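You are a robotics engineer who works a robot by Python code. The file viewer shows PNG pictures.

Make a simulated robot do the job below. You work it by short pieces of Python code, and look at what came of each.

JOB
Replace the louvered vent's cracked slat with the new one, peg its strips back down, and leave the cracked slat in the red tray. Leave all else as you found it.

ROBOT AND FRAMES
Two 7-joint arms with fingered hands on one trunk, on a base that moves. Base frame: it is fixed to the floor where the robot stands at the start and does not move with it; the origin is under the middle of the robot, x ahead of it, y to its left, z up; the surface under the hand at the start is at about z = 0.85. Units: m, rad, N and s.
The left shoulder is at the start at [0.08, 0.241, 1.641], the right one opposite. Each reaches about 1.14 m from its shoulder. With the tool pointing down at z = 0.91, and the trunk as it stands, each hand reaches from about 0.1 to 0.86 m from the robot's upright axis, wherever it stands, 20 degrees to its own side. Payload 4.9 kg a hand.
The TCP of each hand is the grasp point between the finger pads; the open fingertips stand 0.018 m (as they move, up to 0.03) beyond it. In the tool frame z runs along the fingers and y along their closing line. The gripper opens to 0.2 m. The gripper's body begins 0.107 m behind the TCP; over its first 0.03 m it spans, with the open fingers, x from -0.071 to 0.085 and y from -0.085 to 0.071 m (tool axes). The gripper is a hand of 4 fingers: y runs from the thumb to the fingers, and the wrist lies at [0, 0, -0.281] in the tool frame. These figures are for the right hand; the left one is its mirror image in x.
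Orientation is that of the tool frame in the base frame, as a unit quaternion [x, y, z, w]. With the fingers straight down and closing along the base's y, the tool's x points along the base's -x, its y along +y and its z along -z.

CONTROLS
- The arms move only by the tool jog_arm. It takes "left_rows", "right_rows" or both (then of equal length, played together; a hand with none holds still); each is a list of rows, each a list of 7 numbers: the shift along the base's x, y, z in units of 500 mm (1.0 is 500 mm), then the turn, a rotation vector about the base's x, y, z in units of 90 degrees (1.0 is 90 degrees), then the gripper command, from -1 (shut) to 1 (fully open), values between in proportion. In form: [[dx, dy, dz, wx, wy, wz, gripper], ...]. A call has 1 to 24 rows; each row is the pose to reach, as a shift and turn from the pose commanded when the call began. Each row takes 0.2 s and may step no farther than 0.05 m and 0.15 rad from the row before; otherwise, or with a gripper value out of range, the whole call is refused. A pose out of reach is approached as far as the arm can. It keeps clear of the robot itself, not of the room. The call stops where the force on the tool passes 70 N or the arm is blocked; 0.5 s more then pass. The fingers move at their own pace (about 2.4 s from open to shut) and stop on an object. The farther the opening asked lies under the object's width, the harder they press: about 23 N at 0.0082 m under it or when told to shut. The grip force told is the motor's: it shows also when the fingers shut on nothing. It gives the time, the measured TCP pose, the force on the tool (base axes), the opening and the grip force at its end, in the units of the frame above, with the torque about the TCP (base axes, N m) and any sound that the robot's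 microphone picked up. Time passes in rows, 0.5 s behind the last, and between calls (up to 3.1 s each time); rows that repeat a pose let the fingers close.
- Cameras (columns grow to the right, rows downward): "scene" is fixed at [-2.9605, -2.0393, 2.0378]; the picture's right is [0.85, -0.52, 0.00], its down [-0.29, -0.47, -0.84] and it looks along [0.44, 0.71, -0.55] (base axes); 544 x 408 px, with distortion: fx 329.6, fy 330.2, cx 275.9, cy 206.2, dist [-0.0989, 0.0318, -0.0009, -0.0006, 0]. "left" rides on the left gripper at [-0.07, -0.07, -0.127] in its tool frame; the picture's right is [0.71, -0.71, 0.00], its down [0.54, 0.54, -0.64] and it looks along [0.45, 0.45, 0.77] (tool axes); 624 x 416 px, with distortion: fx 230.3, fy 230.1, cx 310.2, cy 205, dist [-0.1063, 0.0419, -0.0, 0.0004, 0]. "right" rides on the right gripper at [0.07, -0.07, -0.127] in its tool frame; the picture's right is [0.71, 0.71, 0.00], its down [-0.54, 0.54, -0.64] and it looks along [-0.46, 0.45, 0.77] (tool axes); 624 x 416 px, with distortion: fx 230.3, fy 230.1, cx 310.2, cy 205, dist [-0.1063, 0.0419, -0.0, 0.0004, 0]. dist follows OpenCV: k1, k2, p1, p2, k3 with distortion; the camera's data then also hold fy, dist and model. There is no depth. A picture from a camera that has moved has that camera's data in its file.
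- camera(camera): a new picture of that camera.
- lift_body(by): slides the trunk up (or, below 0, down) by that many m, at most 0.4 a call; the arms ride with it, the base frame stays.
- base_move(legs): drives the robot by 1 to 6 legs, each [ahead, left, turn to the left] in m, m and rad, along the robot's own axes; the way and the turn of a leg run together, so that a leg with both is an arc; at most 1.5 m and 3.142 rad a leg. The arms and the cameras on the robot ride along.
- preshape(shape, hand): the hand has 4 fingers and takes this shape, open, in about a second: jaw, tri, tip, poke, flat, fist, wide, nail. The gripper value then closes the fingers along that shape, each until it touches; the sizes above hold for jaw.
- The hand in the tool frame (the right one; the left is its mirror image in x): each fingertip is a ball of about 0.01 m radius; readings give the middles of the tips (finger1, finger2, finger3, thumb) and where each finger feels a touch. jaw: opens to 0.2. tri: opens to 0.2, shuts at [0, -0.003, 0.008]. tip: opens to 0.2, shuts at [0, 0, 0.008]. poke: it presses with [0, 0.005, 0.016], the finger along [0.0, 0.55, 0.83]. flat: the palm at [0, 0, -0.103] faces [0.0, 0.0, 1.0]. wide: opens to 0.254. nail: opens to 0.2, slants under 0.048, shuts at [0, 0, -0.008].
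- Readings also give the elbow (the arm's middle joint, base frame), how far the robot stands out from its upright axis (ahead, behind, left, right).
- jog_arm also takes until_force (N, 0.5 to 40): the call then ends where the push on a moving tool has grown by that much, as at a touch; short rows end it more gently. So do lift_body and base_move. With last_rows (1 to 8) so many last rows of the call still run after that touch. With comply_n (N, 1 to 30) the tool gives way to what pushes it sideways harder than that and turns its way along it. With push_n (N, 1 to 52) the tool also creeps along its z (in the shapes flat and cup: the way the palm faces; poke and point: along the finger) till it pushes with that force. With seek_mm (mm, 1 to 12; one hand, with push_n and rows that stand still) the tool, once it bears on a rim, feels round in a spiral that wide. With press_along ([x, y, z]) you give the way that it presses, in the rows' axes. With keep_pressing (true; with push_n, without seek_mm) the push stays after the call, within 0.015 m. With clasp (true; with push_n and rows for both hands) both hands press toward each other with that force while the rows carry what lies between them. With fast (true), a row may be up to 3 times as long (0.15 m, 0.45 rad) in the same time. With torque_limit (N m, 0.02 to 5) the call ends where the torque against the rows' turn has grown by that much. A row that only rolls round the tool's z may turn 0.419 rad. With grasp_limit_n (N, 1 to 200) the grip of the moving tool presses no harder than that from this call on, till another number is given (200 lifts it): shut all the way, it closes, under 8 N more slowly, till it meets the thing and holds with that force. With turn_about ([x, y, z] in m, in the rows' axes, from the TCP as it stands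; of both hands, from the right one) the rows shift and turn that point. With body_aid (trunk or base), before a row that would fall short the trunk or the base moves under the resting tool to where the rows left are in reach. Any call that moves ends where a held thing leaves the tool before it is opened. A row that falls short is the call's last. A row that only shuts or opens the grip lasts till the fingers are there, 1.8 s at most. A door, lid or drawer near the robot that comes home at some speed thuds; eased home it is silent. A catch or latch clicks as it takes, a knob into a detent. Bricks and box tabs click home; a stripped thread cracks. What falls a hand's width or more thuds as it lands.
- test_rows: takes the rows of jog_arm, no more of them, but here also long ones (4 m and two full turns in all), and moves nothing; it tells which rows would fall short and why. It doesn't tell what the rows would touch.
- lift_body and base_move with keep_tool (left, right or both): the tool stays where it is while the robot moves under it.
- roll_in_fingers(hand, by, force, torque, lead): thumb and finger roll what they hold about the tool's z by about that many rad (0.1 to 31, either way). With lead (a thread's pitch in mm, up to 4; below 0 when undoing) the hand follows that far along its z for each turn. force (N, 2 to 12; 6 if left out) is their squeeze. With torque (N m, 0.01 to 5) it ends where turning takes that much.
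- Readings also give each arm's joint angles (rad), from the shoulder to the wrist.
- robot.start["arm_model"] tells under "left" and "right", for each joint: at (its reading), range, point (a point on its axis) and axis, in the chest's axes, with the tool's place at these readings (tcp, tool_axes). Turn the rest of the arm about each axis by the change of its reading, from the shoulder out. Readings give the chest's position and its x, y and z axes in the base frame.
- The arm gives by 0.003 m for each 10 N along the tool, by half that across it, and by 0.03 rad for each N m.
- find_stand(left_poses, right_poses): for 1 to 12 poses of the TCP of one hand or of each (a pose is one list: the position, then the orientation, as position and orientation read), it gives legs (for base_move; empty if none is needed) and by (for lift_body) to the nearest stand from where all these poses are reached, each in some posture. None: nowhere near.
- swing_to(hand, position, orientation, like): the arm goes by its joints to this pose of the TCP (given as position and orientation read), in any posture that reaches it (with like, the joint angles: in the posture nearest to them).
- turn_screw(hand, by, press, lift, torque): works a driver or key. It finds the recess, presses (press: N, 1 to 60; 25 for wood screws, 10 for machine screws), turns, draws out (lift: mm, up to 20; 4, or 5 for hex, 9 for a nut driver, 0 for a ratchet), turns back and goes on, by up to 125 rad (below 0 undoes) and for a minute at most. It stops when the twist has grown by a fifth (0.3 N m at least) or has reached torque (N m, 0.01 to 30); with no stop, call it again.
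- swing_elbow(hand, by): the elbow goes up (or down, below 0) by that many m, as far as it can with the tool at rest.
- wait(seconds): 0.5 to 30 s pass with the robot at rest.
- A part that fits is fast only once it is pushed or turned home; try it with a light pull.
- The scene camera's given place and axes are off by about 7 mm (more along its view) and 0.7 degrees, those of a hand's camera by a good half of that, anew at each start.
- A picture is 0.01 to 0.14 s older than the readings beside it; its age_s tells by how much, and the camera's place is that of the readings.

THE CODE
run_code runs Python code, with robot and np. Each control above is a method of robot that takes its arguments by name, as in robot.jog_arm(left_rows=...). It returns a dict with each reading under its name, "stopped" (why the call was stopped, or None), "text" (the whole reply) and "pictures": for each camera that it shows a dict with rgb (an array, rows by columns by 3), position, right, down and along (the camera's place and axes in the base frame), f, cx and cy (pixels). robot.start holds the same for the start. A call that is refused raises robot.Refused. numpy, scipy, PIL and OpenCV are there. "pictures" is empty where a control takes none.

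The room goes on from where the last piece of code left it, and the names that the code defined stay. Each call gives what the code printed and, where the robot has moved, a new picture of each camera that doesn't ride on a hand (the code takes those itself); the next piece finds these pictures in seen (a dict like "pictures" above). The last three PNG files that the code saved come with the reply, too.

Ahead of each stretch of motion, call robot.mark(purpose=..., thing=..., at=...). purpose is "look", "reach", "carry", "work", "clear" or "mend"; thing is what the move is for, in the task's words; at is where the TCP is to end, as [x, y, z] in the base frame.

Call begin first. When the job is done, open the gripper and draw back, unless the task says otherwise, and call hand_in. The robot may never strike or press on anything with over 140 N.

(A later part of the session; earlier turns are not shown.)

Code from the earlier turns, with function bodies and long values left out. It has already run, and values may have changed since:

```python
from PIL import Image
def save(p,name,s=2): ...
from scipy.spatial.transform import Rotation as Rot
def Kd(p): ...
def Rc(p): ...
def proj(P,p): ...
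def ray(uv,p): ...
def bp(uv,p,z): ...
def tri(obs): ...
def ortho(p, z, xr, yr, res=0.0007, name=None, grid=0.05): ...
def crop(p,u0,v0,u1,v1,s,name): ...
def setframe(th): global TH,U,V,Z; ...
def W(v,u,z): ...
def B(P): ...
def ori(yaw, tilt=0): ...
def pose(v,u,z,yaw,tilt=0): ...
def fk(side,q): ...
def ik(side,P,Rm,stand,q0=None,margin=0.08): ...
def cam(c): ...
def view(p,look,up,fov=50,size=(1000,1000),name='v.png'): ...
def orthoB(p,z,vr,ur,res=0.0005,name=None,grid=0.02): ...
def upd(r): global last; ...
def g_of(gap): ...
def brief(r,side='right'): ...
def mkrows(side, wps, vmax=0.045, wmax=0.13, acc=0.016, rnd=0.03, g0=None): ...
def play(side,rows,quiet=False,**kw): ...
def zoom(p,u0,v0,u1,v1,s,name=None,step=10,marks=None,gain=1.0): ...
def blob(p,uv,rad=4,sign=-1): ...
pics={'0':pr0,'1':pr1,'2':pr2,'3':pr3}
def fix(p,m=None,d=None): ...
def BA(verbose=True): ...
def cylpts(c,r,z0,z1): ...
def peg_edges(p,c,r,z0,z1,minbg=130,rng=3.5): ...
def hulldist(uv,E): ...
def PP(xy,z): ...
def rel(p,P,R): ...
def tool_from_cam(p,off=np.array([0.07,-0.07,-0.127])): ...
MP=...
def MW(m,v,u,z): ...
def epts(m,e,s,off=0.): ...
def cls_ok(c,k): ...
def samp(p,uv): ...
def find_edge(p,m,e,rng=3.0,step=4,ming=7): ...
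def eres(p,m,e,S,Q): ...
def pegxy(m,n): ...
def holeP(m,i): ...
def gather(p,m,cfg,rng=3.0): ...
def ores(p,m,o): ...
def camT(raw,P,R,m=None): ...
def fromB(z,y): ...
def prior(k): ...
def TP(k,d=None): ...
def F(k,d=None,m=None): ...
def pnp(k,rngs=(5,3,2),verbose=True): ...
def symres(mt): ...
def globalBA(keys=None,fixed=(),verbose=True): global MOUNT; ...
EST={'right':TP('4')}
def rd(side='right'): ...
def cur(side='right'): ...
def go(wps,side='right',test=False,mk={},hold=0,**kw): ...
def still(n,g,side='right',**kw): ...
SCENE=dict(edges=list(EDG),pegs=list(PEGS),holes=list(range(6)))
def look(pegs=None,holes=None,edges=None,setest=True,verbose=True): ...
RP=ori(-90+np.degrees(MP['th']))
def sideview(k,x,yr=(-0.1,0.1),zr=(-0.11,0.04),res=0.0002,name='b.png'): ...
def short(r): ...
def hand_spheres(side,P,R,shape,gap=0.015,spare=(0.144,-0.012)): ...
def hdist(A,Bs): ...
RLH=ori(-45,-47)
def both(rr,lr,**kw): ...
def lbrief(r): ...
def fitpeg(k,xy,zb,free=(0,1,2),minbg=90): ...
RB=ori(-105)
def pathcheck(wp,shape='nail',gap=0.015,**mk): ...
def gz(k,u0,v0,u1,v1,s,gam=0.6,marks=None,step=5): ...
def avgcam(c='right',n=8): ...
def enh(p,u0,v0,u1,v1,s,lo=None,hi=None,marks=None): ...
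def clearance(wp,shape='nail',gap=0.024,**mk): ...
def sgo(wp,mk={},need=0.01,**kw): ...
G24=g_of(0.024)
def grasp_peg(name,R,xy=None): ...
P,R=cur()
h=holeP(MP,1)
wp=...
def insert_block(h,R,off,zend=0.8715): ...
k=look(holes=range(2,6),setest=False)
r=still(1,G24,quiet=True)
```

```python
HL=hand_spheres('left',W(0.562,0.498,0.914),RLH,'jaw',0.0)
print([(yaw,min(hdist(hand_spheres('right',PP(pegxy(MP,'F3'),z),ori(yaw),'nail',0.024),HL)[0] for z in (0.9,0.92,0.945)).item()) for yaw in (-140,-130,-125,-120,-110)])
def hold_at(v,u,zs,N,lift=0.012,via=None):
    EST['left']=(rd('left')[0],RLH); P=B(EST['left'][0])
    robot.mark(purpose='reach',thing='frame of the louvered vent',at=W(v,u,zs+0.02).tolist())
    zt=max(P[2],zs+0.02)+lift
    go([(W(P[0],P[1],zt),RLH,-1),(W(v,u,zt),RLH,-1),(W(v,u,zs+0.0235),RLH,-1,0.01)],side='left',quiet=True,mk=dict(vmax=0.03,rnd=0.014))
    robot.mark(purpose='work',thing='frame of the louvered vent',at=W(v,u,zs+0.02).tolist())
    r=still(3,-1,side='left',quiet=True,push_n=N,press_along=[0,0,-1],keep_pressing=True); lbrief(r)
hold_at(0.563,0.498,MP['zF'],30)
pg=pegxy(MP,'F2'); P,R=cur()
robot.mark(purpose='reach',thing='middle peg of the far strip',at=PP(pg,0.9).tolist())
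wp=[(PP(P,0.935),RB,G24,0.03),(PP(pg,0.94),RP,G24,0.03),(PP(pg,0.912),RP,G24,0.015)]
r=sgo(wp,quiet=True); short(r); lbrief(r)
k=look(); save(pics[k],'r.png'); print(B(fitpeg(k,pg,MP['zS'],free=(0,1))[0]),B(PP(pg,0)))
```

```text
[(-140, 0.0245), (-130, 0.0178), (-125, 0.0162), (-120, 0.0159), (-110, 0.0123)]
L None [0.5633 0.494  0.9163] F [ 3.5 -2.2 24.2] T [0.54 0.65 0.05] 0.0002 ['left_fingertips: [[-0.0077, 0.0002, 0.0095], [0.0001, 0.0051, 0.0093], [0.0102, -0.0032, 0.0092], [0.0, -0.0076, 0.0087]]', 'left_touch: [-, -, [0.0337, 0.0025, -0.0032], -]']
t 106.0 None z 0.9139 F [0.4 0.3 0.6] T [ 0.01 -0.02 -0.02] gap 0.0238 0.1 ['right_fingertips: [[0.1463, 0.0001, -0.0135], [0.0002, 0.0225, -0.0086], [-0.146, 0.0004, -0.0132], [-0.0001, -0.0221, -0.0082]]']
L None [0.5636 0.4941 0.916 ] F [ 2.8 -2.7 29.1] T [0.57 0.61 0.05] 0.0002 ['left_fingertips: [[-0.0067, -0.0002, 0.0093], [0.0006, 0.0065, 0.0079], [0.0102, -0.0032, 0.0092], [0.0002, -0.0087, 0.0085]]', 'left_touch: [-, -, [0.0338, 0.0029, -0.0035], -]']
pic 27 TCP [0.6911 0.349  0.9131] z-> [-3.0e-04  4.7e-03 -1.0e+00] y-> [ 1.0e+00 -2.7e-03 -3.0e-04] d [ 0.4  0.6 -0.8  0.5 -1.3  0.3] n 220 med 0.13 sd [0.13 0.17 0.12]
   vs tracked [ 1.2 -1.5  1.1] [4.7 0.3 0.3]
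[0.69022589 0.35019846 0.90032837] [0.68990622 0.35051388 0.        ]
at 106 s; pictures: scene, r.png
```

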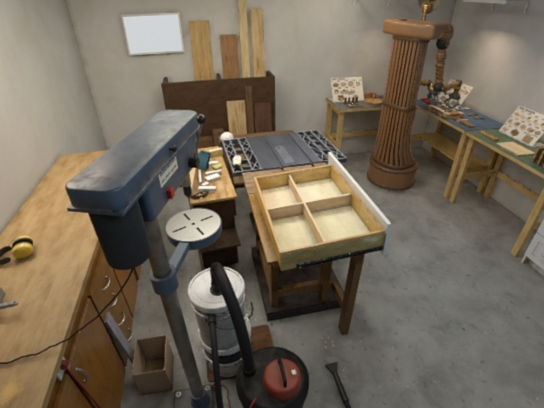

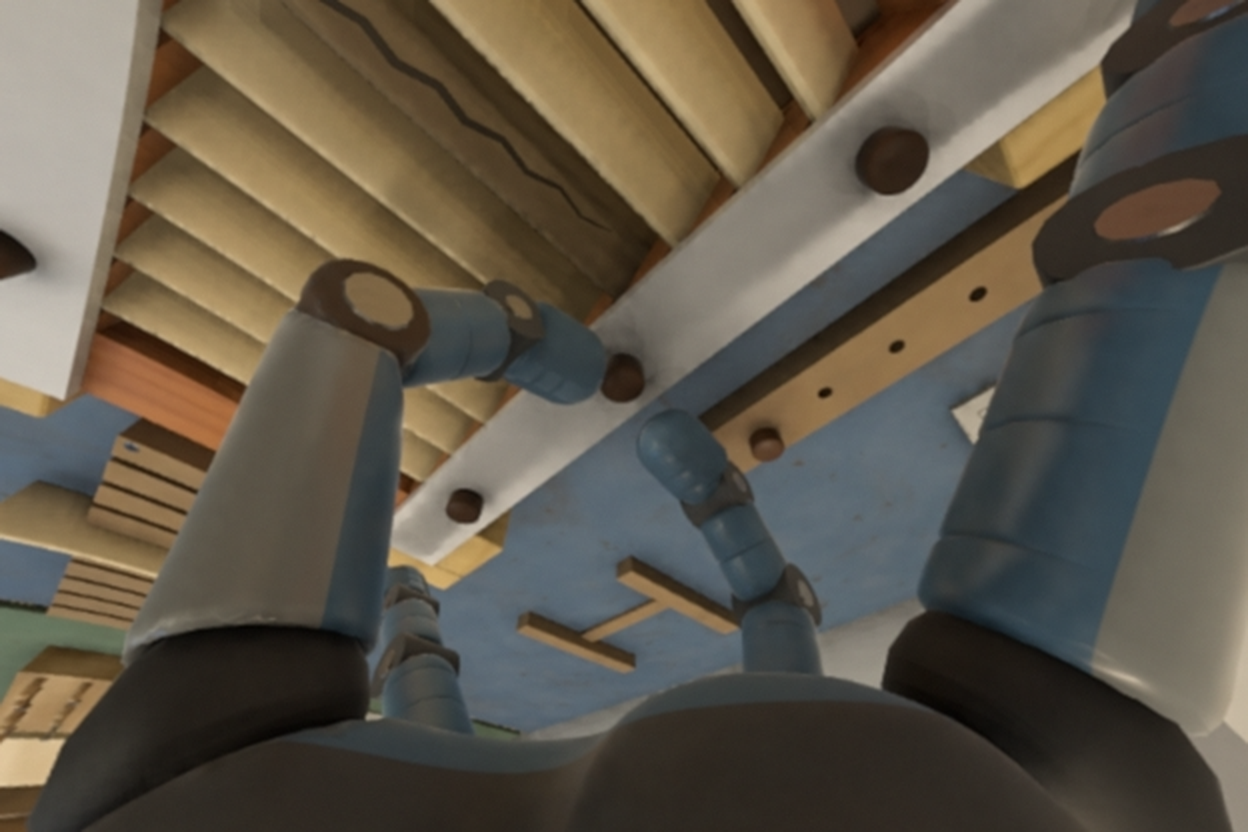

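```python
hold_at(0.574,0.491,MP['zF'],30,lift=0.003)
def pull_peg(name,R,xy=None):
    xy=pegxy(MP,name) if xy is None else xy
    if name in SCENE['pegs']: SCENE['pegs'].remove(name)
    robot.mark(purpose='reach',thing='peg of the strip',at=PP(xy,0.9).tolist())
    go([(PP(xy,0.9000),R,G24,0.008)],quiet=True)
    robot.mark(purpose='work',thing='peg of the strip',at=PP(xy,0.935).tolist())
    r=still(2,-1,quiet=True,push_n=8,grasp_limit_n=200); short(r)
    P=PP(xy,0.8985); EST['right']=(P,R)
    r=go([(P+Z*0.012,R,-1,0.004)],quiet=True,mk=dict(acc=0.004)); short(r); lbrief(r)
    k=look(); Image.fromarray(gz(k,280,165,340,230,11,marks=proj(cylpts(xy,MP['rP'],MP['zS']+0.001,MP['zT'])[::2],F(k)))).save('a.png'); return k,r
k,r=pull_peg('F2',RP)
```

```text
L None [0.572  0.4946 0.914 ] F [-3.4  3.4 25.9] T [ 0.17  0.5  -0.09] 0.0002 ['left_fingertips: [[-0.007, -0.0005, 0.0093], [0.002, 0.0057, 0.0074], [0.011, -0.0044, 0.0081], [-0.0001, -0.009, 0.0089]]', 'left_touch: [-, -, [0.0385, -0.0043, -0.005], -]']
t 109.7 None z 0.9003 F [0.6 0.2 6.7] T [-0.07  0.01 -0.02] gap 0.0144 23.2 ['right_fingertips: [[0.1413, 0.0003, -0.0094], [-0.0001, 0.0154, -0.0106], [-0.142, -0.0001, -0.0099], [0.0007, -0.0137, -0.0102]]', 'right_touch: [[0.1408, 0.0007, -0.0002], [-0.0007, 0.0095, -0.0042], [-0.1416, -0.0001, -0.0007], [-0.0015, -0.0088, -0.006]]']
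t 111.0 None z 0.9105 F [ 1.7 -0.7 -1.4] T [-0.16 -0.    0.02] gap 0.0102 23.5 ['right_fingertips: [[0.127, 0.0005, 0.0013], [-0.0002, 0.0138, -0.0085], [-0.1274, -0.0006, 0.0003], [0.0004, -0.0145, -0.0085]]', 'right_touch: [[0.1274, 0.0001, 0.0092], [-0.0026, 0.0077, 0.001], [-0.1282, -0.0005, 0.009], [-0.0025, -0.0074, -0.0008]]']
L None [0.5738 0.4933 0.9117] F [ 0.8  4.7 26.4] T [ 0.07  0.18 -0.05] 0.0002 ['left_fingertips: [[-0.007, -0.0005, 0.0093], [0.002, 0.0033, 0.0057], [0.0103, -0.005, 0.0073], [-0.0002, -0.0075, 0.0085]]', 'left_touch: [-, -, [0.0385, -0.0076, -0.0078], -]']
pic 28 TCP [0.6894 0.3519 0.909 ] z-> [-0.0016  0.0046 -1.    ] y-> [ 1.     -0.0024 -0.0016] d [ 0.5  0.4 -0.9  2.  -1.   0.8] n 191 med 0.18 sd [0.13 0.19 0.13]
   vs tracked [-0.5  1.4 -1.5] [4.7 1.6 0.5]
at 111 s; pictures: scene, a.png
```

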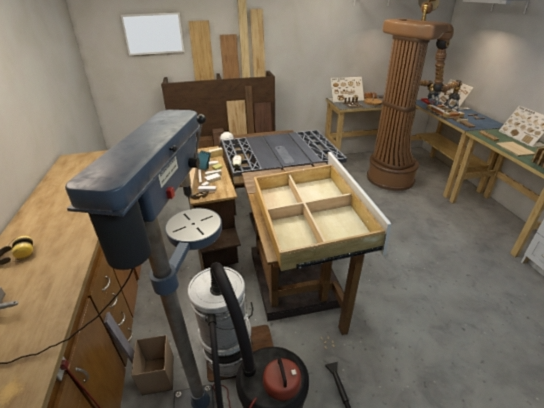

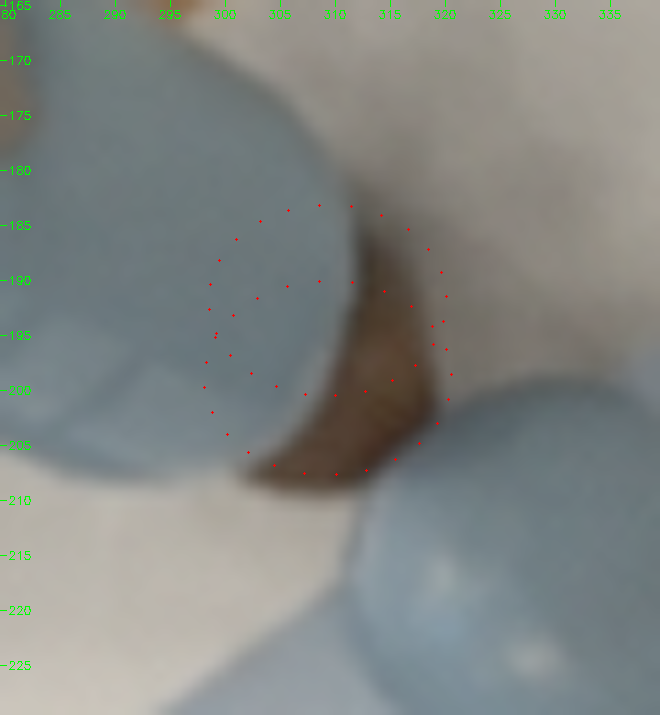

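```python
def second_bite(name,R,xy=None):
    xy=pegxy(MP,name) if xy is None else xy
    robot.mark(purpose='work',thing='peg of the strip',at=PP(xy,0.935).tolist())
    EST['right']=(cur()[0]+Z*0.0003,R)
    r=still(1,g_of(0.022),quiet=True)
    r=go([(PP(xy,0.9008),R,g_of(0.022),0.008)],quiet=True); short(r)
    r=still(2,-1,quiet=True,push_n=4); short(r)
    P=PP(xy,0.900); EST['right']=(P,R)
    r=go([(P+Z*0.012,R,-1,0.003)],quiet=True,mk=dict(acc=0.003)); short(r); lbrief(r)
    k=look(); Image.fromarray(gz(k,280,165,340,230,11,marks=proj(cylpts(xy,MP['rP'],MP['zS']+0.001,MP['zT'])[::2],F(k)))).save('a.png'); return k,r
k,r=second_bite('F2',RP)
if 'pop' in r['text']:
    P,R=cur(); h=holeP(MP,2)
    robot.mark(purpose='carry',thing='peg to the peg block',at=(h+Z*0.003).tolist())
    wp=[(PP(P,0.945),RP,-1,0.02),(h+Z*0.07,RB,-1,0.03),(h+Z*0.027,RB,-1,0.015)]
    r=sgo(wp,quiet=True); short(r)
    k=look(holes=range(3,6)); Image.fromarray(enh(pics[k],288,165,330,226,16,marks=proj(h,F(k)))).save('b.png'); print(proj(h,F(k)))
```

```text
t 113.1 None z 0.9059 F [-1.5  0.1 15. ] T [-0.02  0.03 -0.01] gap 0.0214 0.0 ['right_fingertips: [[0.1305, -0.0007, -0.0011], [-0.0003, 0.0202, -0.0081], [-0.1305, -0.0006, 0.0], [-0.0003, -0.0203, -0.0076]]', 'right_touch: [[0.1301, -0.0011, 0.0056], -, [-0.129, -0.0006, 0.0076], -]']
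t 115.0 None z 0.9031 F [-2.1  0.7  5.6] T [ 0.04 -0.01  0.01] gap 0.0115 22.6 ['right_fingertips: [[0.1346, -0.0001, -0.0065], [-0.0004, 0.0154, -0.0097], [-0.1377, -0.0004, -0.0044], [-0.0005, -0.0147, -0.0088]]', 'right_touch: [[0.1352, -0.0003, 0.0017], [-0.0011, 0.0085, -0.0093], [-0.1362, -0.0006, 0.0023], [-0.0011, -0.007, -0.0081]]']
t 116.4 None z 0.9125 F [-1.3 -0.  -0.5] T [ 0.04 -0.02  0.01] gap 0.011 23.3 ['right_fingertips: [[0.1203, -0.0003, 0.0046], [-0.0004, 0.0154, -0.0097], [-0.1286, 0.0003, 0.0006], [-0.0005, -0.0147, -0.0088]]', 'right_touch: [[0.1199, -0.0001, 0.0129], [-0.0008, 0.0082, -0.0094], -, [-0.0013, -0.0066, -0.0089]]', 'heard: pop']
L None [0.5742 0.4935 0.9112] F [ 0.1  3.1 28.6] T [ 0.03  0.24 -0.07] 0.0002 ['left_fingertips: [[-0.007, -0.0005, 0.0093], [0.0021, 0.0032, 0.0056], [0.008, -0.0051, 0.0067], [-0.0002, -0.0075, 0.0085]]', 'left_touch: [-, -, [0.0382, -0.0073, -0.0082], -]']
pic 29 TCP [0.6897 0.3506 0.9135] z-> [ 1.2e-03 -9.0e-04 -1.0e+00] y-> [ 1.     -0.0045  0.0012] d [-0.2  0.7  0.2  0.1 -2.  -0.1] n 204 med 0.29 sd [0.17 0.24 0.19]
   vs tracked [-0.2  0.1  1.5] [-0.9 -1.2 -1.6]
t 118.6 None z 0.8954 F [ 0.5  0.4 -0.3] T [ 0.02 -0.03 -0.03] gap 0.0111 22.5 ['right_fingertips: [[0.1159, 0.0005, 0.0059], [-0.0004, 0.0154, -0.0097], [-0.1286, 0.0003, 0.0006], [-0.0005, -0.0147, -0.0088]]', 'right_touch: [-, [-0.0007, 0.0079, -0.0096], -, [-0.0013, -0.0067, -0.0095]]']
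pic 30 TCP [0.7809 0.3938 0.8957] z-> [ 1.4e-03  6.0e-04 -1.0e+00] y-> [ 0.9662 -0.2577  0.0012] d [ 0.4  1.3 -0.1 -0.  -6.4  0.2] n 180 med 0.32 sd [0.09 0.09 0.14]
   vs tracked [-1.4  1.6  0.5] [ 0.6 -1.4  1.2]
[310.69756694 177.35377394]
at 119 s; pictures: scene, a.png, b.png
```

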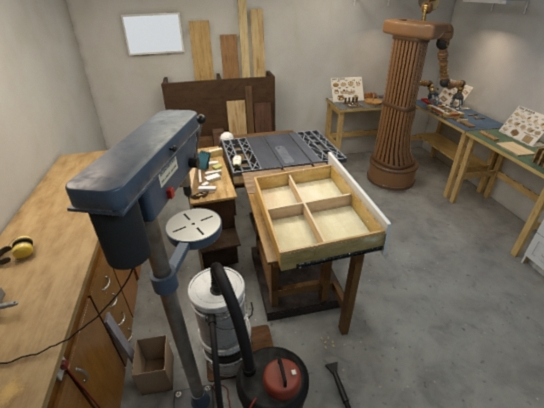

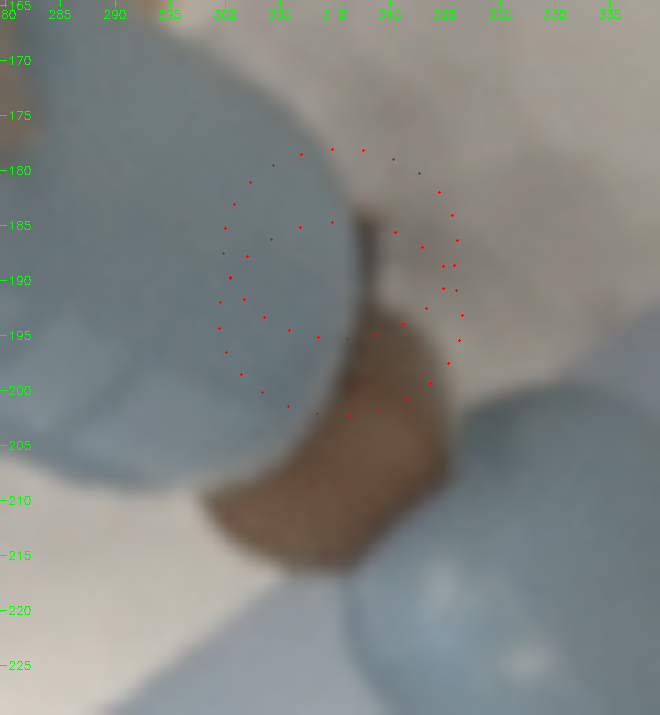

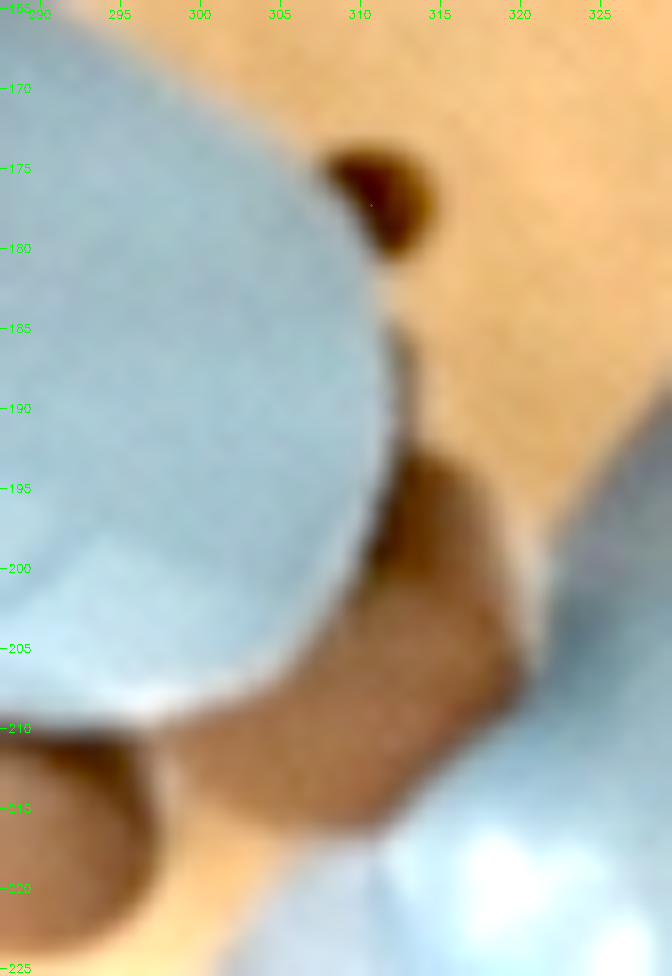

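```python
r=insert_block(h,RB,(-0.0011,0.0))
if not r['stopped']:
    robot.mark(purpose='clear',thing='peg in the peg block',at=(h+Z*0.06).tolist())
    r=still(1,G24,quiet=True); short(r); SCENE['holes']=[3,4,5]
    k=look(); Image.fromarray(enh(pics[k],270,165,340,236,12)).save('a.png')
    HL=hand_spheres('left',*rd('left'),'jaw',0.0)
    print([(yaw,min(hdist(hand_spheres('right',PP(pegxy(MP,'F3'),z),ori(yaw),'nail',0.024),HL)[0] for z in (0.9,0.92,0.945)).item()) for yaw in (-160,-150,-145,-140,-135,-130,-120)])
    P,R=cur(); pg=pegxy(MP,'F3')
    for yaw in (-135,-145):
        R3=ori(yaw); wp=[(PP(P,0.935),RB,G24,0.03),(W(0.735,0.43,0.945),R3,G24,0.03),(PP(pg,0.935),R3,G24,0.02),(PP(pg,0.912),R3,G24,0.015)]; print(yaw,clearance(wp))
```

```text
t 120.4 stopped in row 6 (right hand): the force on the tool changed by as much as was asked; the commanded pose now lies on the row's line, as far along as the tool got z 0.883 F [-0.1 -0.3  1.8] T [ 0.02 -0.    0.01] gap 0.0114 23.0 ['right_fingertips: [[0.1141, 0.0, 0.0058], [0.0014, 0.0139, -0.0098], [-0.1286, 0.0003, 0.0006], [-0.0005, -0.0147, -0.0088]]', 'right_touch: [-, [-0.0009, 0.0075, -0.0082], -, [-0.0009, -0.0068, -0.0087]]']
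at 120 s; pictures: scene
```

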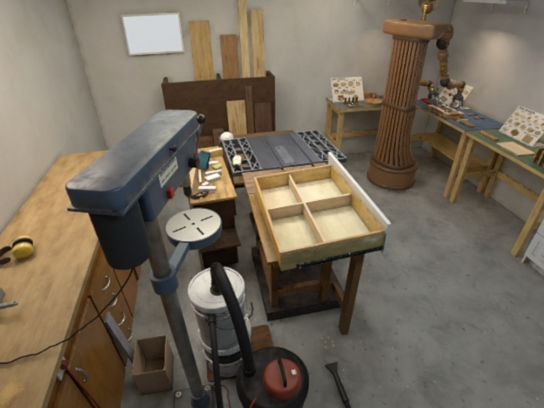

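```python
k=look(holes=range(3,6)); Image.fromarray(enh(pics[k],288,165,330,226,16,marks=proj(h,F(k)))).save('b.png'); print(proj(h,F(k)))
def intool(k,X): P,R=TP(k); return (R.inv().apply(X-P)*1000).round(1)
for kk,i in (('17',0),('18',0),('26',1),(k,2)): print(kk,intool(kk,holeP(MP,i)))
```

```text
pic 31 TCP [0.7834 0.3927 0.8843] z-> [ 1.8e-03 -7.0e-04 -1.0e+00] y-> [ 0.9662 -0.2577  0.0019] d [ 0.2  1.1  1.2 -1.3 -4.3 -0.6] n 155 med 0.29 sd [0.09 0.16 0.14]
   vs tracked [0.2 1.2 1.3] [ 2.2 -4.5  0.1]
[308.54487725 183.30900242]
17 [ 0.  -0.4 14.9]
18 [-1.8  0.1 10.3]
26 [-1.   1.4  3.1]
31 [-0.7 -1.1 16.1]
at 120 s; pictures: b.png
```

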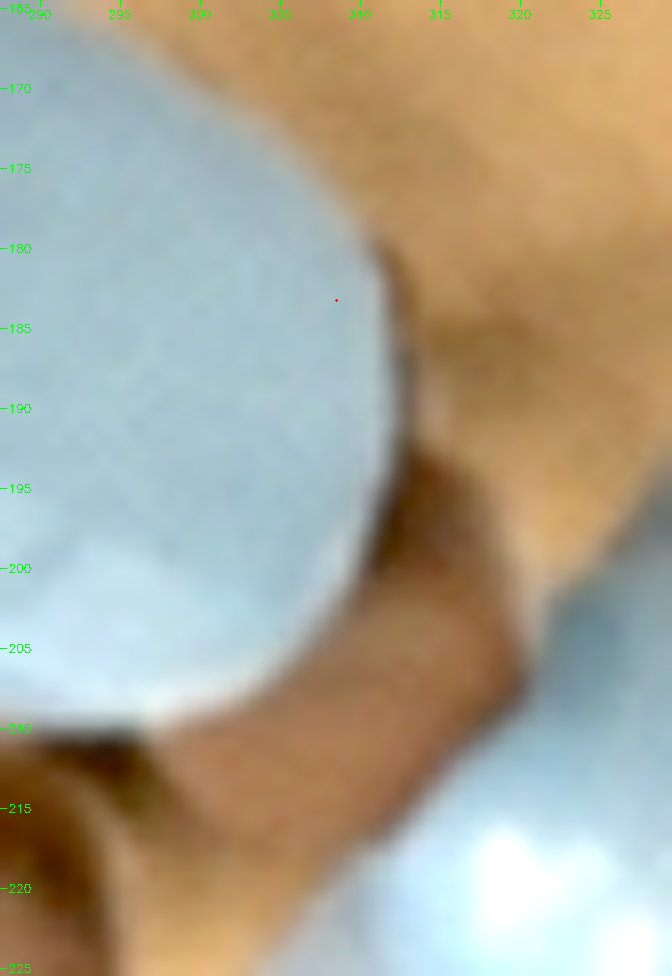

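```python
robot.mark(purpose='mend',thing='peg to the peg block',at=(h+Z*0.003).tolist())
def nudge_in(h,R,off,zend,lift=0.001,force=3,zs=None):
    P,R0=cur(); T=h-R0.apply([off[0],off[1],0.016]); print('correction',(B(T-P)[:2]*1000).round(1)); zs=h[2]+0.0125 if zs is None else zs
    r=go([(PP(T,P[2]+lift),R0,-1,0.002),(PP(T,zs),R0,-1,0.0015),(PP(T,zend),R0,-1,0.004)],until_force=force,mk=dict(rnd=0.0006,acc=0.004),quiet=True); short(r); return r
r=nudge_in(h,RB,(-0.0011,0.0004),0.8715)
def release_and_look():
    robot.mark(purpose='clear',thing='peg in the peg block',at=(h+Z*0.06).tolist())
    r=still(1,G24,quiet=True); short(r)
    k=look(); Image.fromarray(enh(pics[k],270,165,340,236,12)).save('a.png'); return k
if not r['stopped']:
    SCENE['holes']=[3,4,5]; k=release_and_look()
    HL=hand_spheres('left',*rd('left'),'jaw',0.0)
    print([(yaw,min(hdist(hand_spheres('right',PP(pegxy(MP,'F3'),z),ori(yaw),'nail',0.024),HL)[0] for z in (0.9,0.92,0.945)).item()) for yaw in (-160,-150,-145,-140,-135,-130,-120)])
    P,R=cur(); pg=pegxy(MP,'F3')
    for yaw in (-135,-145):
        R3=ori(yaw); wp=[(PP(P,0.935),RB,G24,0.03),(W(0.735,0.43,0.945),R3,G24,0.03),(PP(pg,0.935),R3,G24,0.02),(PP(pg,0.912),R3,G24,0.015)]; print(yaw,clearance(wp))
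```

```text
correction [-1.3  0.7]
t 121.8 stopped in row 5 (right hand): the force on the tool changed by as much as was asked; the commanded pose now lies on the row's line, as far along as the tool got z 0.8832 F [ 0.4 -0.7  1.1] T [-0.02  0.03  0.01] gap 0.0114 22.3 ['right_fingertips: [[0.1141, 0.0, 0.0058], [0.0014, 0.0139, -0.0098], [-0.1286, 0.0003, 0.0006], [-0.0005, -0.0147, -0.0088]]', 'right_touch: [-, [-0.0004, 0.0073, -0.0091], -, [-0.001, -0.0079, -0.0088]]']
at 122 s; pictures: scene
```

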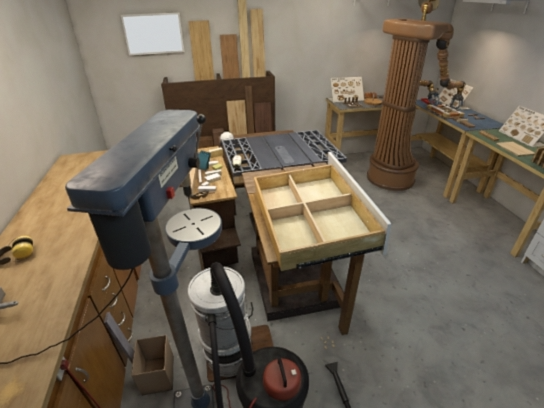

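```python
k=look(holes=range(3,6)); print(proj(h,F(k)),intool(k,h))
Image.fromarray(np.hstack([enh(pics[kk],296,168,326,222,16,marks=proj(hh,F(kk))) for kk,hh in (('30',h),('31',h),(k,h))])).save('b.png'); save(cam('left'),'l.png',2)
```

```text
pic 32 TCP [0.7819 0.3935 0.8843] z-> [ 0.0034 -0.0016 -1.    ] y-> [ 0.9661 -0.2581  0.0037] d [ 0.7  1.1  0.8 -1.9 -6.4 -0.4] n 155 med 0.36 sd [0.09 0.13 0.14]
   vs tracked [0.3 0.2 1.1] [ 1.4 -6.2 -0.3]
[309.81091653 184.96703371] [-1.1  0.6 16.1]
at 122 s; pictures: b.png, l.png
```

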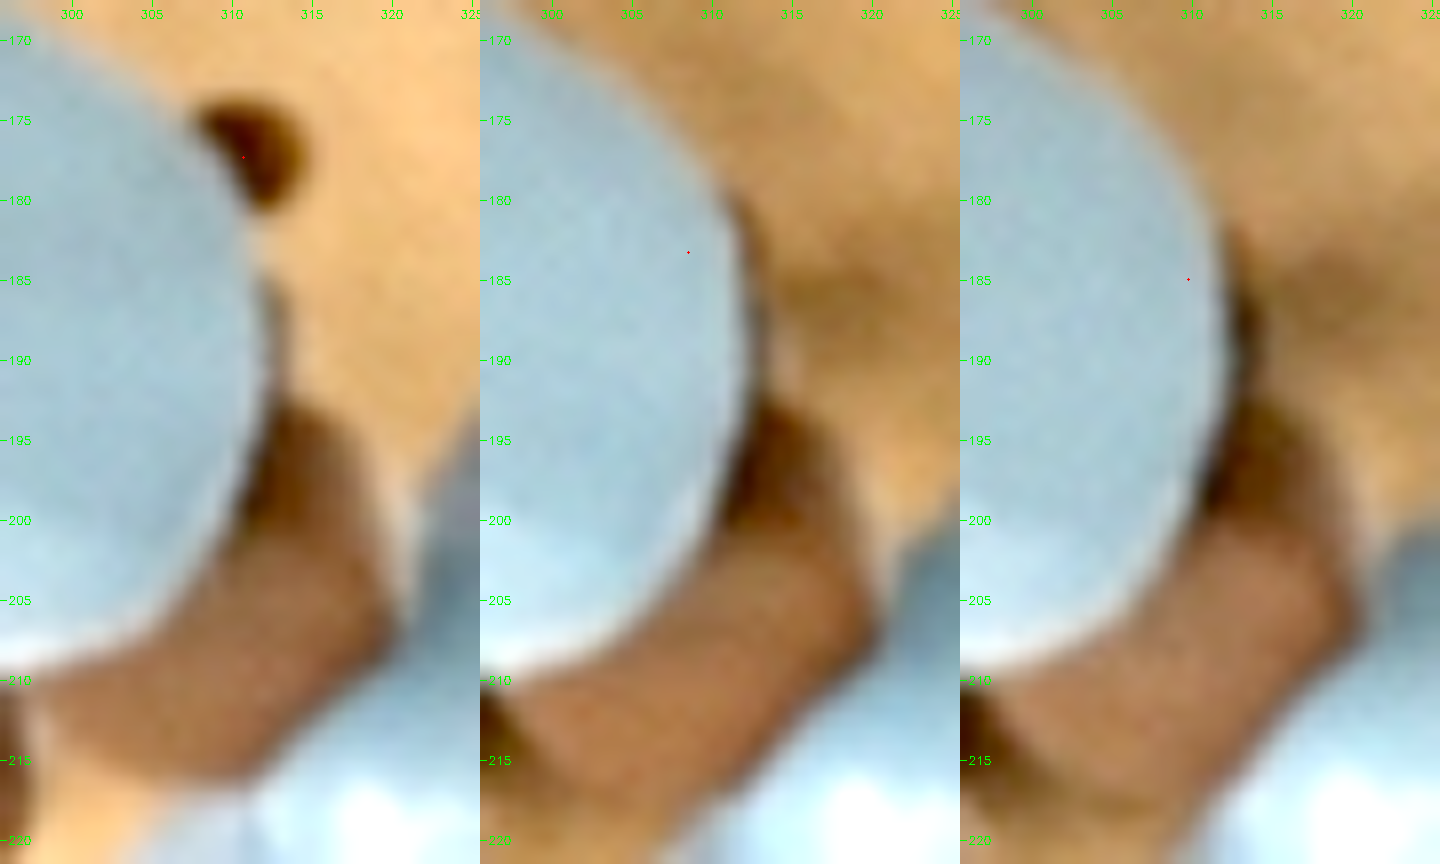

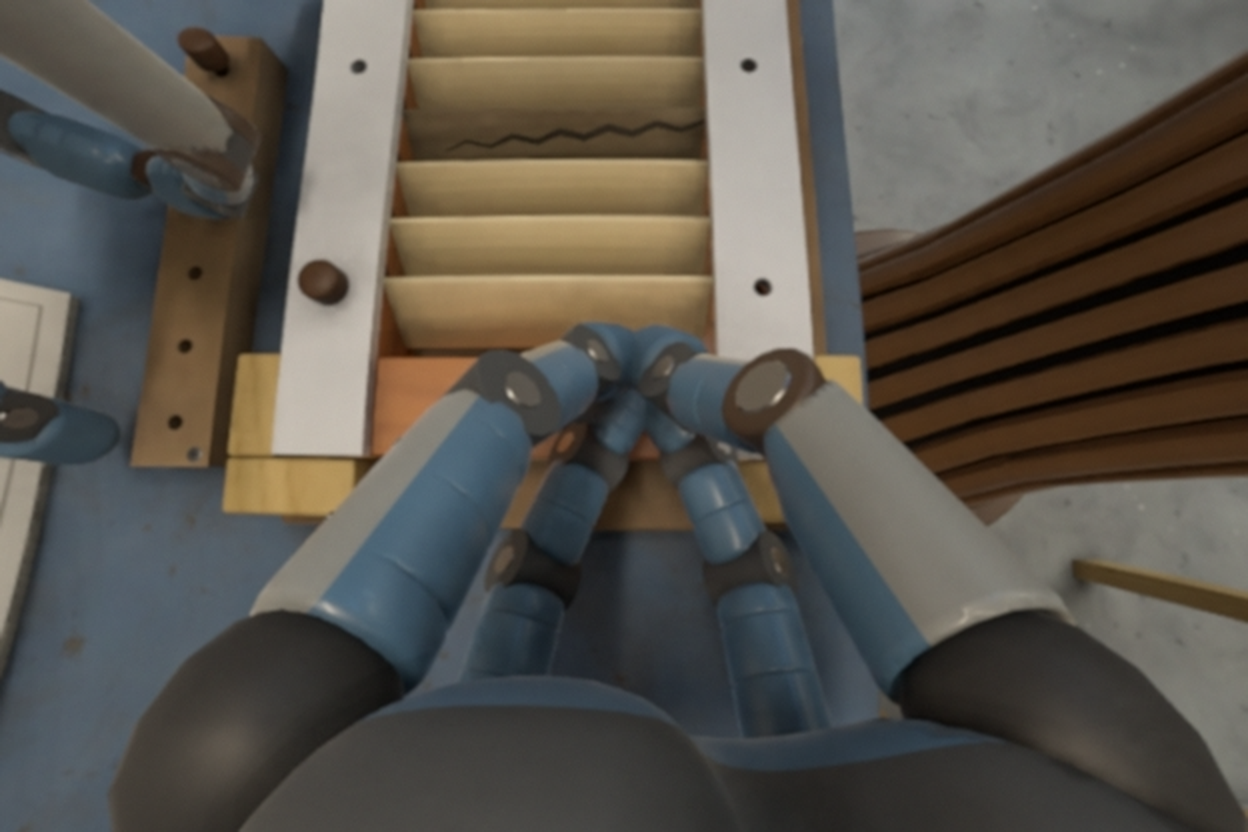

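```python
r=nudge_in(h,RB,(-0.0020,0.0017),0.8715)
k=look(holes=range(3,6)); print(proj(h,F(k)),intool(k,h))
Image.fromarray(enh(pics[k],288,165,330,226,16,marks=proj(h,F(k)))).save('b.png')
```

```text
correction [-0.8  1.2]
t 123.3 stopped in row 5 (right hand): the force on the tool changed by as much as was asked; the commanded pose now lies on the row's line, as far along as the tool got z 0.8835 F [-0.5 -0.3  1.2] T [-0.03 -0.05 -0.02] gap 0.0114 22.8 ['right_fingertips: [[0.1141, 0.0, 0.0058], [-0.0002, 0.0139, -0.0092], [-0.1286, 0.0003, 0.0006], [-0.0005, -0.0147, -0.0088]]', 'right_touch: [-, [-0.0017, 0.0074, -0.0093], -, [-0.0007, -0.0075, -0.0081]]']
pic 33 TCP [0.7813 0.3934 0.8844] z-> [ 3.1e-03 -8.0e-04 -1.0e+00] y-> [ 0.9661 -0.2581  0.0032] d [ 0.   1.   1.1 -1.1 -5.2 -0.5] n 159 med 0.3 sd [0.08 0.11 0.13]
   vs tracked [0.2 0.2 0.9] [ 2.1 -5.8 -0.3]
[310.51587436 185.18926234] [-0.9  1.2 16.2]
at 123 s; pictures: scene, b.png
```

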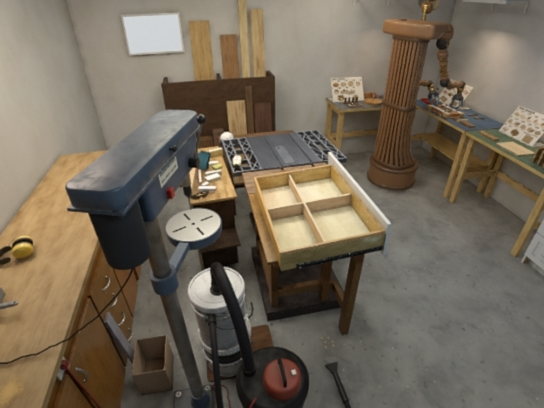

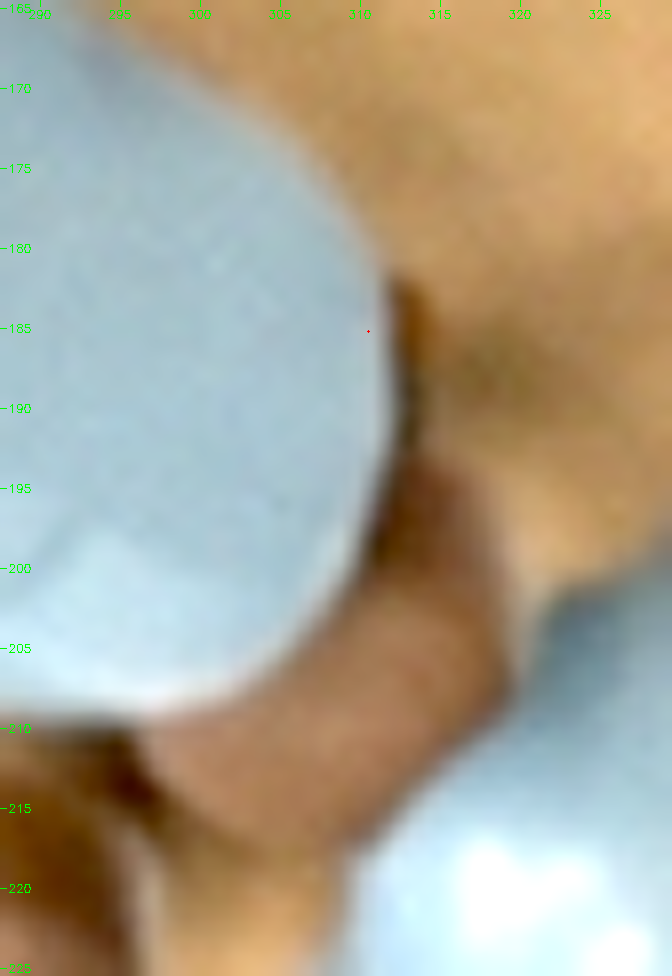

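```python
P,R=cur()
go([(P+Z*0.003,R,-1,0.003),(P+Z*0.007+R.apply([0.002,-0.0008,0]),R,-1,0.003)],mk=dict(rnd=0.001,acc=0.004),quiet=True)
k=look(holes=range(3,6)); print(proj(h,F(k)),intool(k,h))
Image.fromarray(np.hstack([enh(pics[kk],292,168,326,222,18,marks=proj(hh,F(kk))) for kk,hh in (('25',holeP(MP,1)),(k,h))])).save('b.png')
```

```text
pic 34 TCP [0.7799 0.3956 0.8925] z-> [ 0.005  -0.0017 -1.    ] y-> [ 0.9661 -0.258   0.0052] d [-0.2  0.7  0.4 -2.9 -7.7 -0.2] n 184 med 0.31 sd [0.09 0.08 0.13]
   vs tracked [-1.1  0.1  1. ] [-0.9 -1.9  0.1]
[310.53673179 181.85399561] [-2.7  3.  24.3]
at 124 s; pictures: scene, b.png
```

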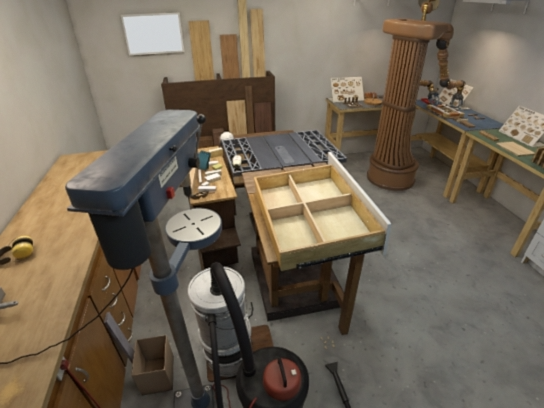

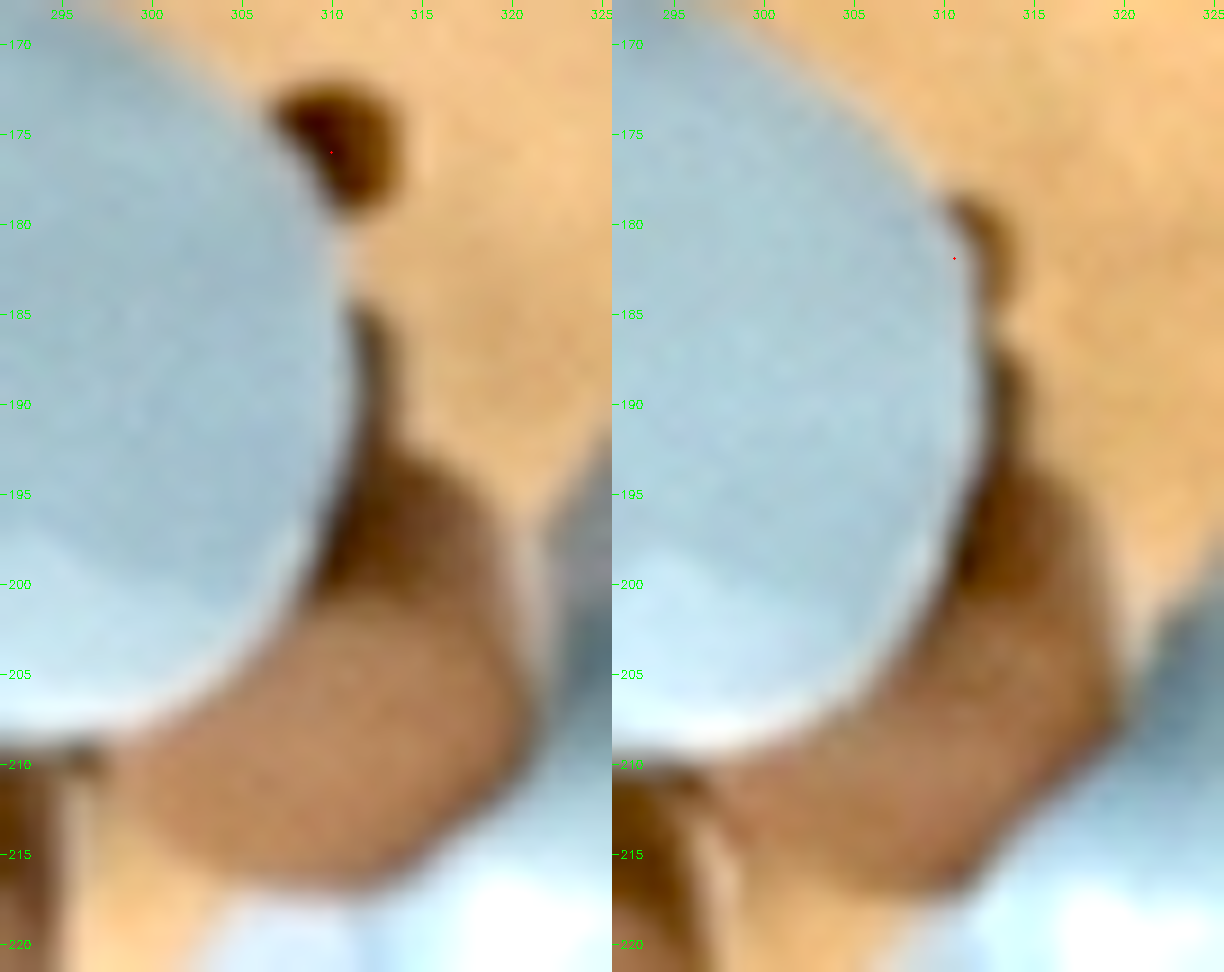

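```python
def upright_goal(tip,axis,hole,R,frac=1.0):
    # hand pose that stands the peg upright with its tip at the hole's mouth
    a=R.apply(axis/np.linalg.norm(axis)); w=np.cross(a,-Z); R2=Rot.from_rotvec(w/np.linalg.norm(w)*np.arcsin(np.linalg.norm(w))*frac)*R
    return hole-R2.apply(tip),R2
tip=np.array([-0.0029,0.0029,0.016]); P,R=cur()
T,R2=upright_goal(tip,np.array([-1.2,2.9,23.]),h,R,0.7)
go([(T+Z*0.004,R2,-1,0.004)],quiet=True,mk=dict(vmax=0.01,wmax=0.04))
k=look(holes=range(3,6)); P,R=cur(); d=h-(P+R.apply(tip)); print('tip to hole',(B(d)*1000).round(1))
T=P+d
r=go([(T+Z*0.002,R,-1,0.002),(T-Z*0.003,R,-1,0.0015),(T-Z*0.012,R,-1,0.004)],until_force=3.5,mk=dict(rnd=0.0006,acc=0.004),quiet=True); short(r)
k=look(holes=range(3,6)); print(proj(h,F(k)),intool(k,h))
Image.fromarray(enh(pics[k],288,165,330,226,16,marks=proj(h,F(k)))).save('b.png')
```

```text
pic 35 TCP [0.7814 0.3951 0.8872] z-> [-0.0758  0.0569 -0.9955] y-> [ 0.963  -0.2549 -0.0879] d [-0.4  0.4  0.1 -2.2 -7.4 -1.7] n 171 med 0.35 sd [0.09 0.12 0.15]
   vs tracked [ 0.1  0.2 -1.3] [-0.1  2.   0.7]
tip to hole [-0.  -0.2 -2.7]
t 127.7 None z 0.8734 F [-0.6  0.6  0.5] T [-0.01  0.04  0.  ] gap 0.0112 22.9 ['right_fingertips: [[0.1141, 0.0, 0.0058], [0.0005, 0.0148, -0.0091], [-0.1286, 0.0003, 0.0006], [-0.0005, -0.0147, -0.0088]]', 'right_touch: [-, [-0.0014, 0.008, -0.0094], -, [-0.001, -0.0069, -0.0086]]']
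pic 36 TCP [0.7823 0.395  0.8743] z-> [-0.0799  0.0571 -0.9952] y-> [ 0.963  -0.2533 -0.0918] d [ 0.3  0.8  1.  -0.2 -3.  -0.1] n 157 med 0.26 sd [0.09 0.16 0.14]
   vs tracked [0.9 0.1 1.8] [0.3 4.  1.7]
[308.55622094 195.31362821] [-2.9  1.2  5.9]
at 128 s; pictures: scene, b.png
```

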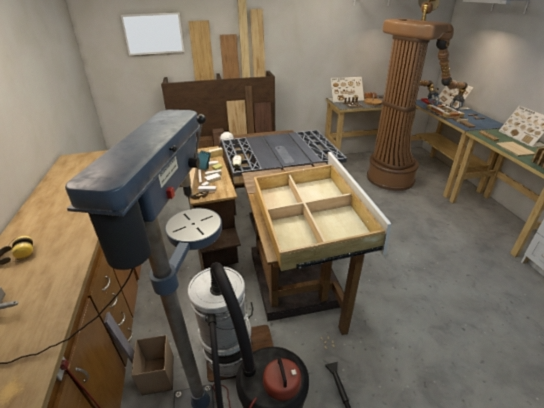

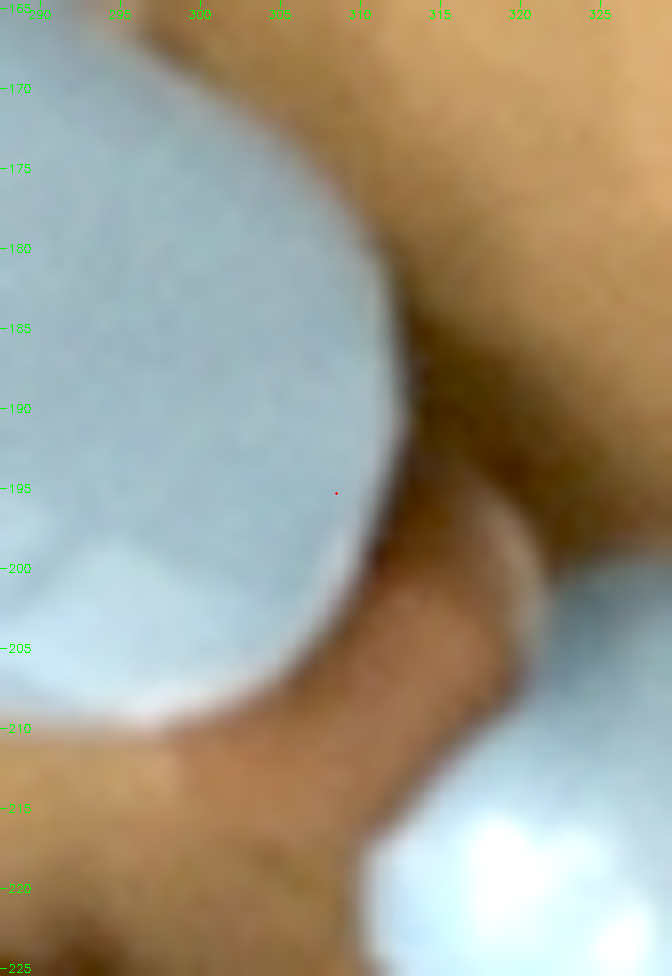

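```python
SCENE['holes']=[3,4,5]; k=release_and_look()
HL=hand_spheres('left',*rd('left'),'jaw',0.0)
print([(yaw,min(hdist(hand_spheres('right',PP(pegxy(MP,'F3'),z),ori(yaw),'nail',0.024),HL)[0] for z in (0.9,0.92,0.945)).item()) for yaw in (-170,-160,-150,-145,-140,-135,-130,-120)])
P,R=cur(); pg=pegxy(MP,'F3')
for yaw in (-135,-145):
    R3=ori(yaw); wp=[(PP(P,0.935),RB,G24,0.03),(W(0.735,0.43,0.945),R3,G24,0.03),(PP(pg,0.935),R3,G24,0.02),(PP(pg,0.912),R3,G24,0.015)]; print(yaw,clearance(wp))
    print(hdist(hand_spheres('right',PP(pg,0.9),R3,'nail',0.024),HL))
pl=cam('left'); save(pl,'l.png')
```

```text
t 129.2 None z 0.8731 F [-0.2  0.   0.3] T [-0.03  0.02  0.01] gap 0.0244 0.1 ['right_fingertips: [[0.1451, -0.0001, -0.0127], [0.0, 0.0223, -0.0082], [-0.1408, -0.0001, -0.0089], [0.0005, -0.0219, -0.0077]]']
pic 37 TCP [0.7822 0.3949 0.8738] z-> [-0.0792  0.0574 -0.9952] y-> [ 0.9631 -0.2533 -0.0912] d [ 0.4  0.8  1.   1.7 -2.4 -0. ] n 151 med 0.28 sd [0.1  0.16 0.14]
   vs tracked [-0.2 -0.  -0.4] [ 0.3 -0.7 -0.1]
[(-170, 0.0283), (-160, 0.0332), (-150, 0.0241), (-145, 0.0189), (-140, 0.0141), (-135, 0.0101), (-130, 0.0071), (-120, 0.0059)]
-135 0.01
(np.float64(0.0127), array([0.643, 0.497, 0.964]), array([0.607, 0.505, 0.966]))
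-145 0.0189
(np.float64(0.0207), array([0.652, 0.505, 0.964]), array([0.607, 0.505, 0.966]))
at 129 s; pictures: scene, a.png, l.png
```

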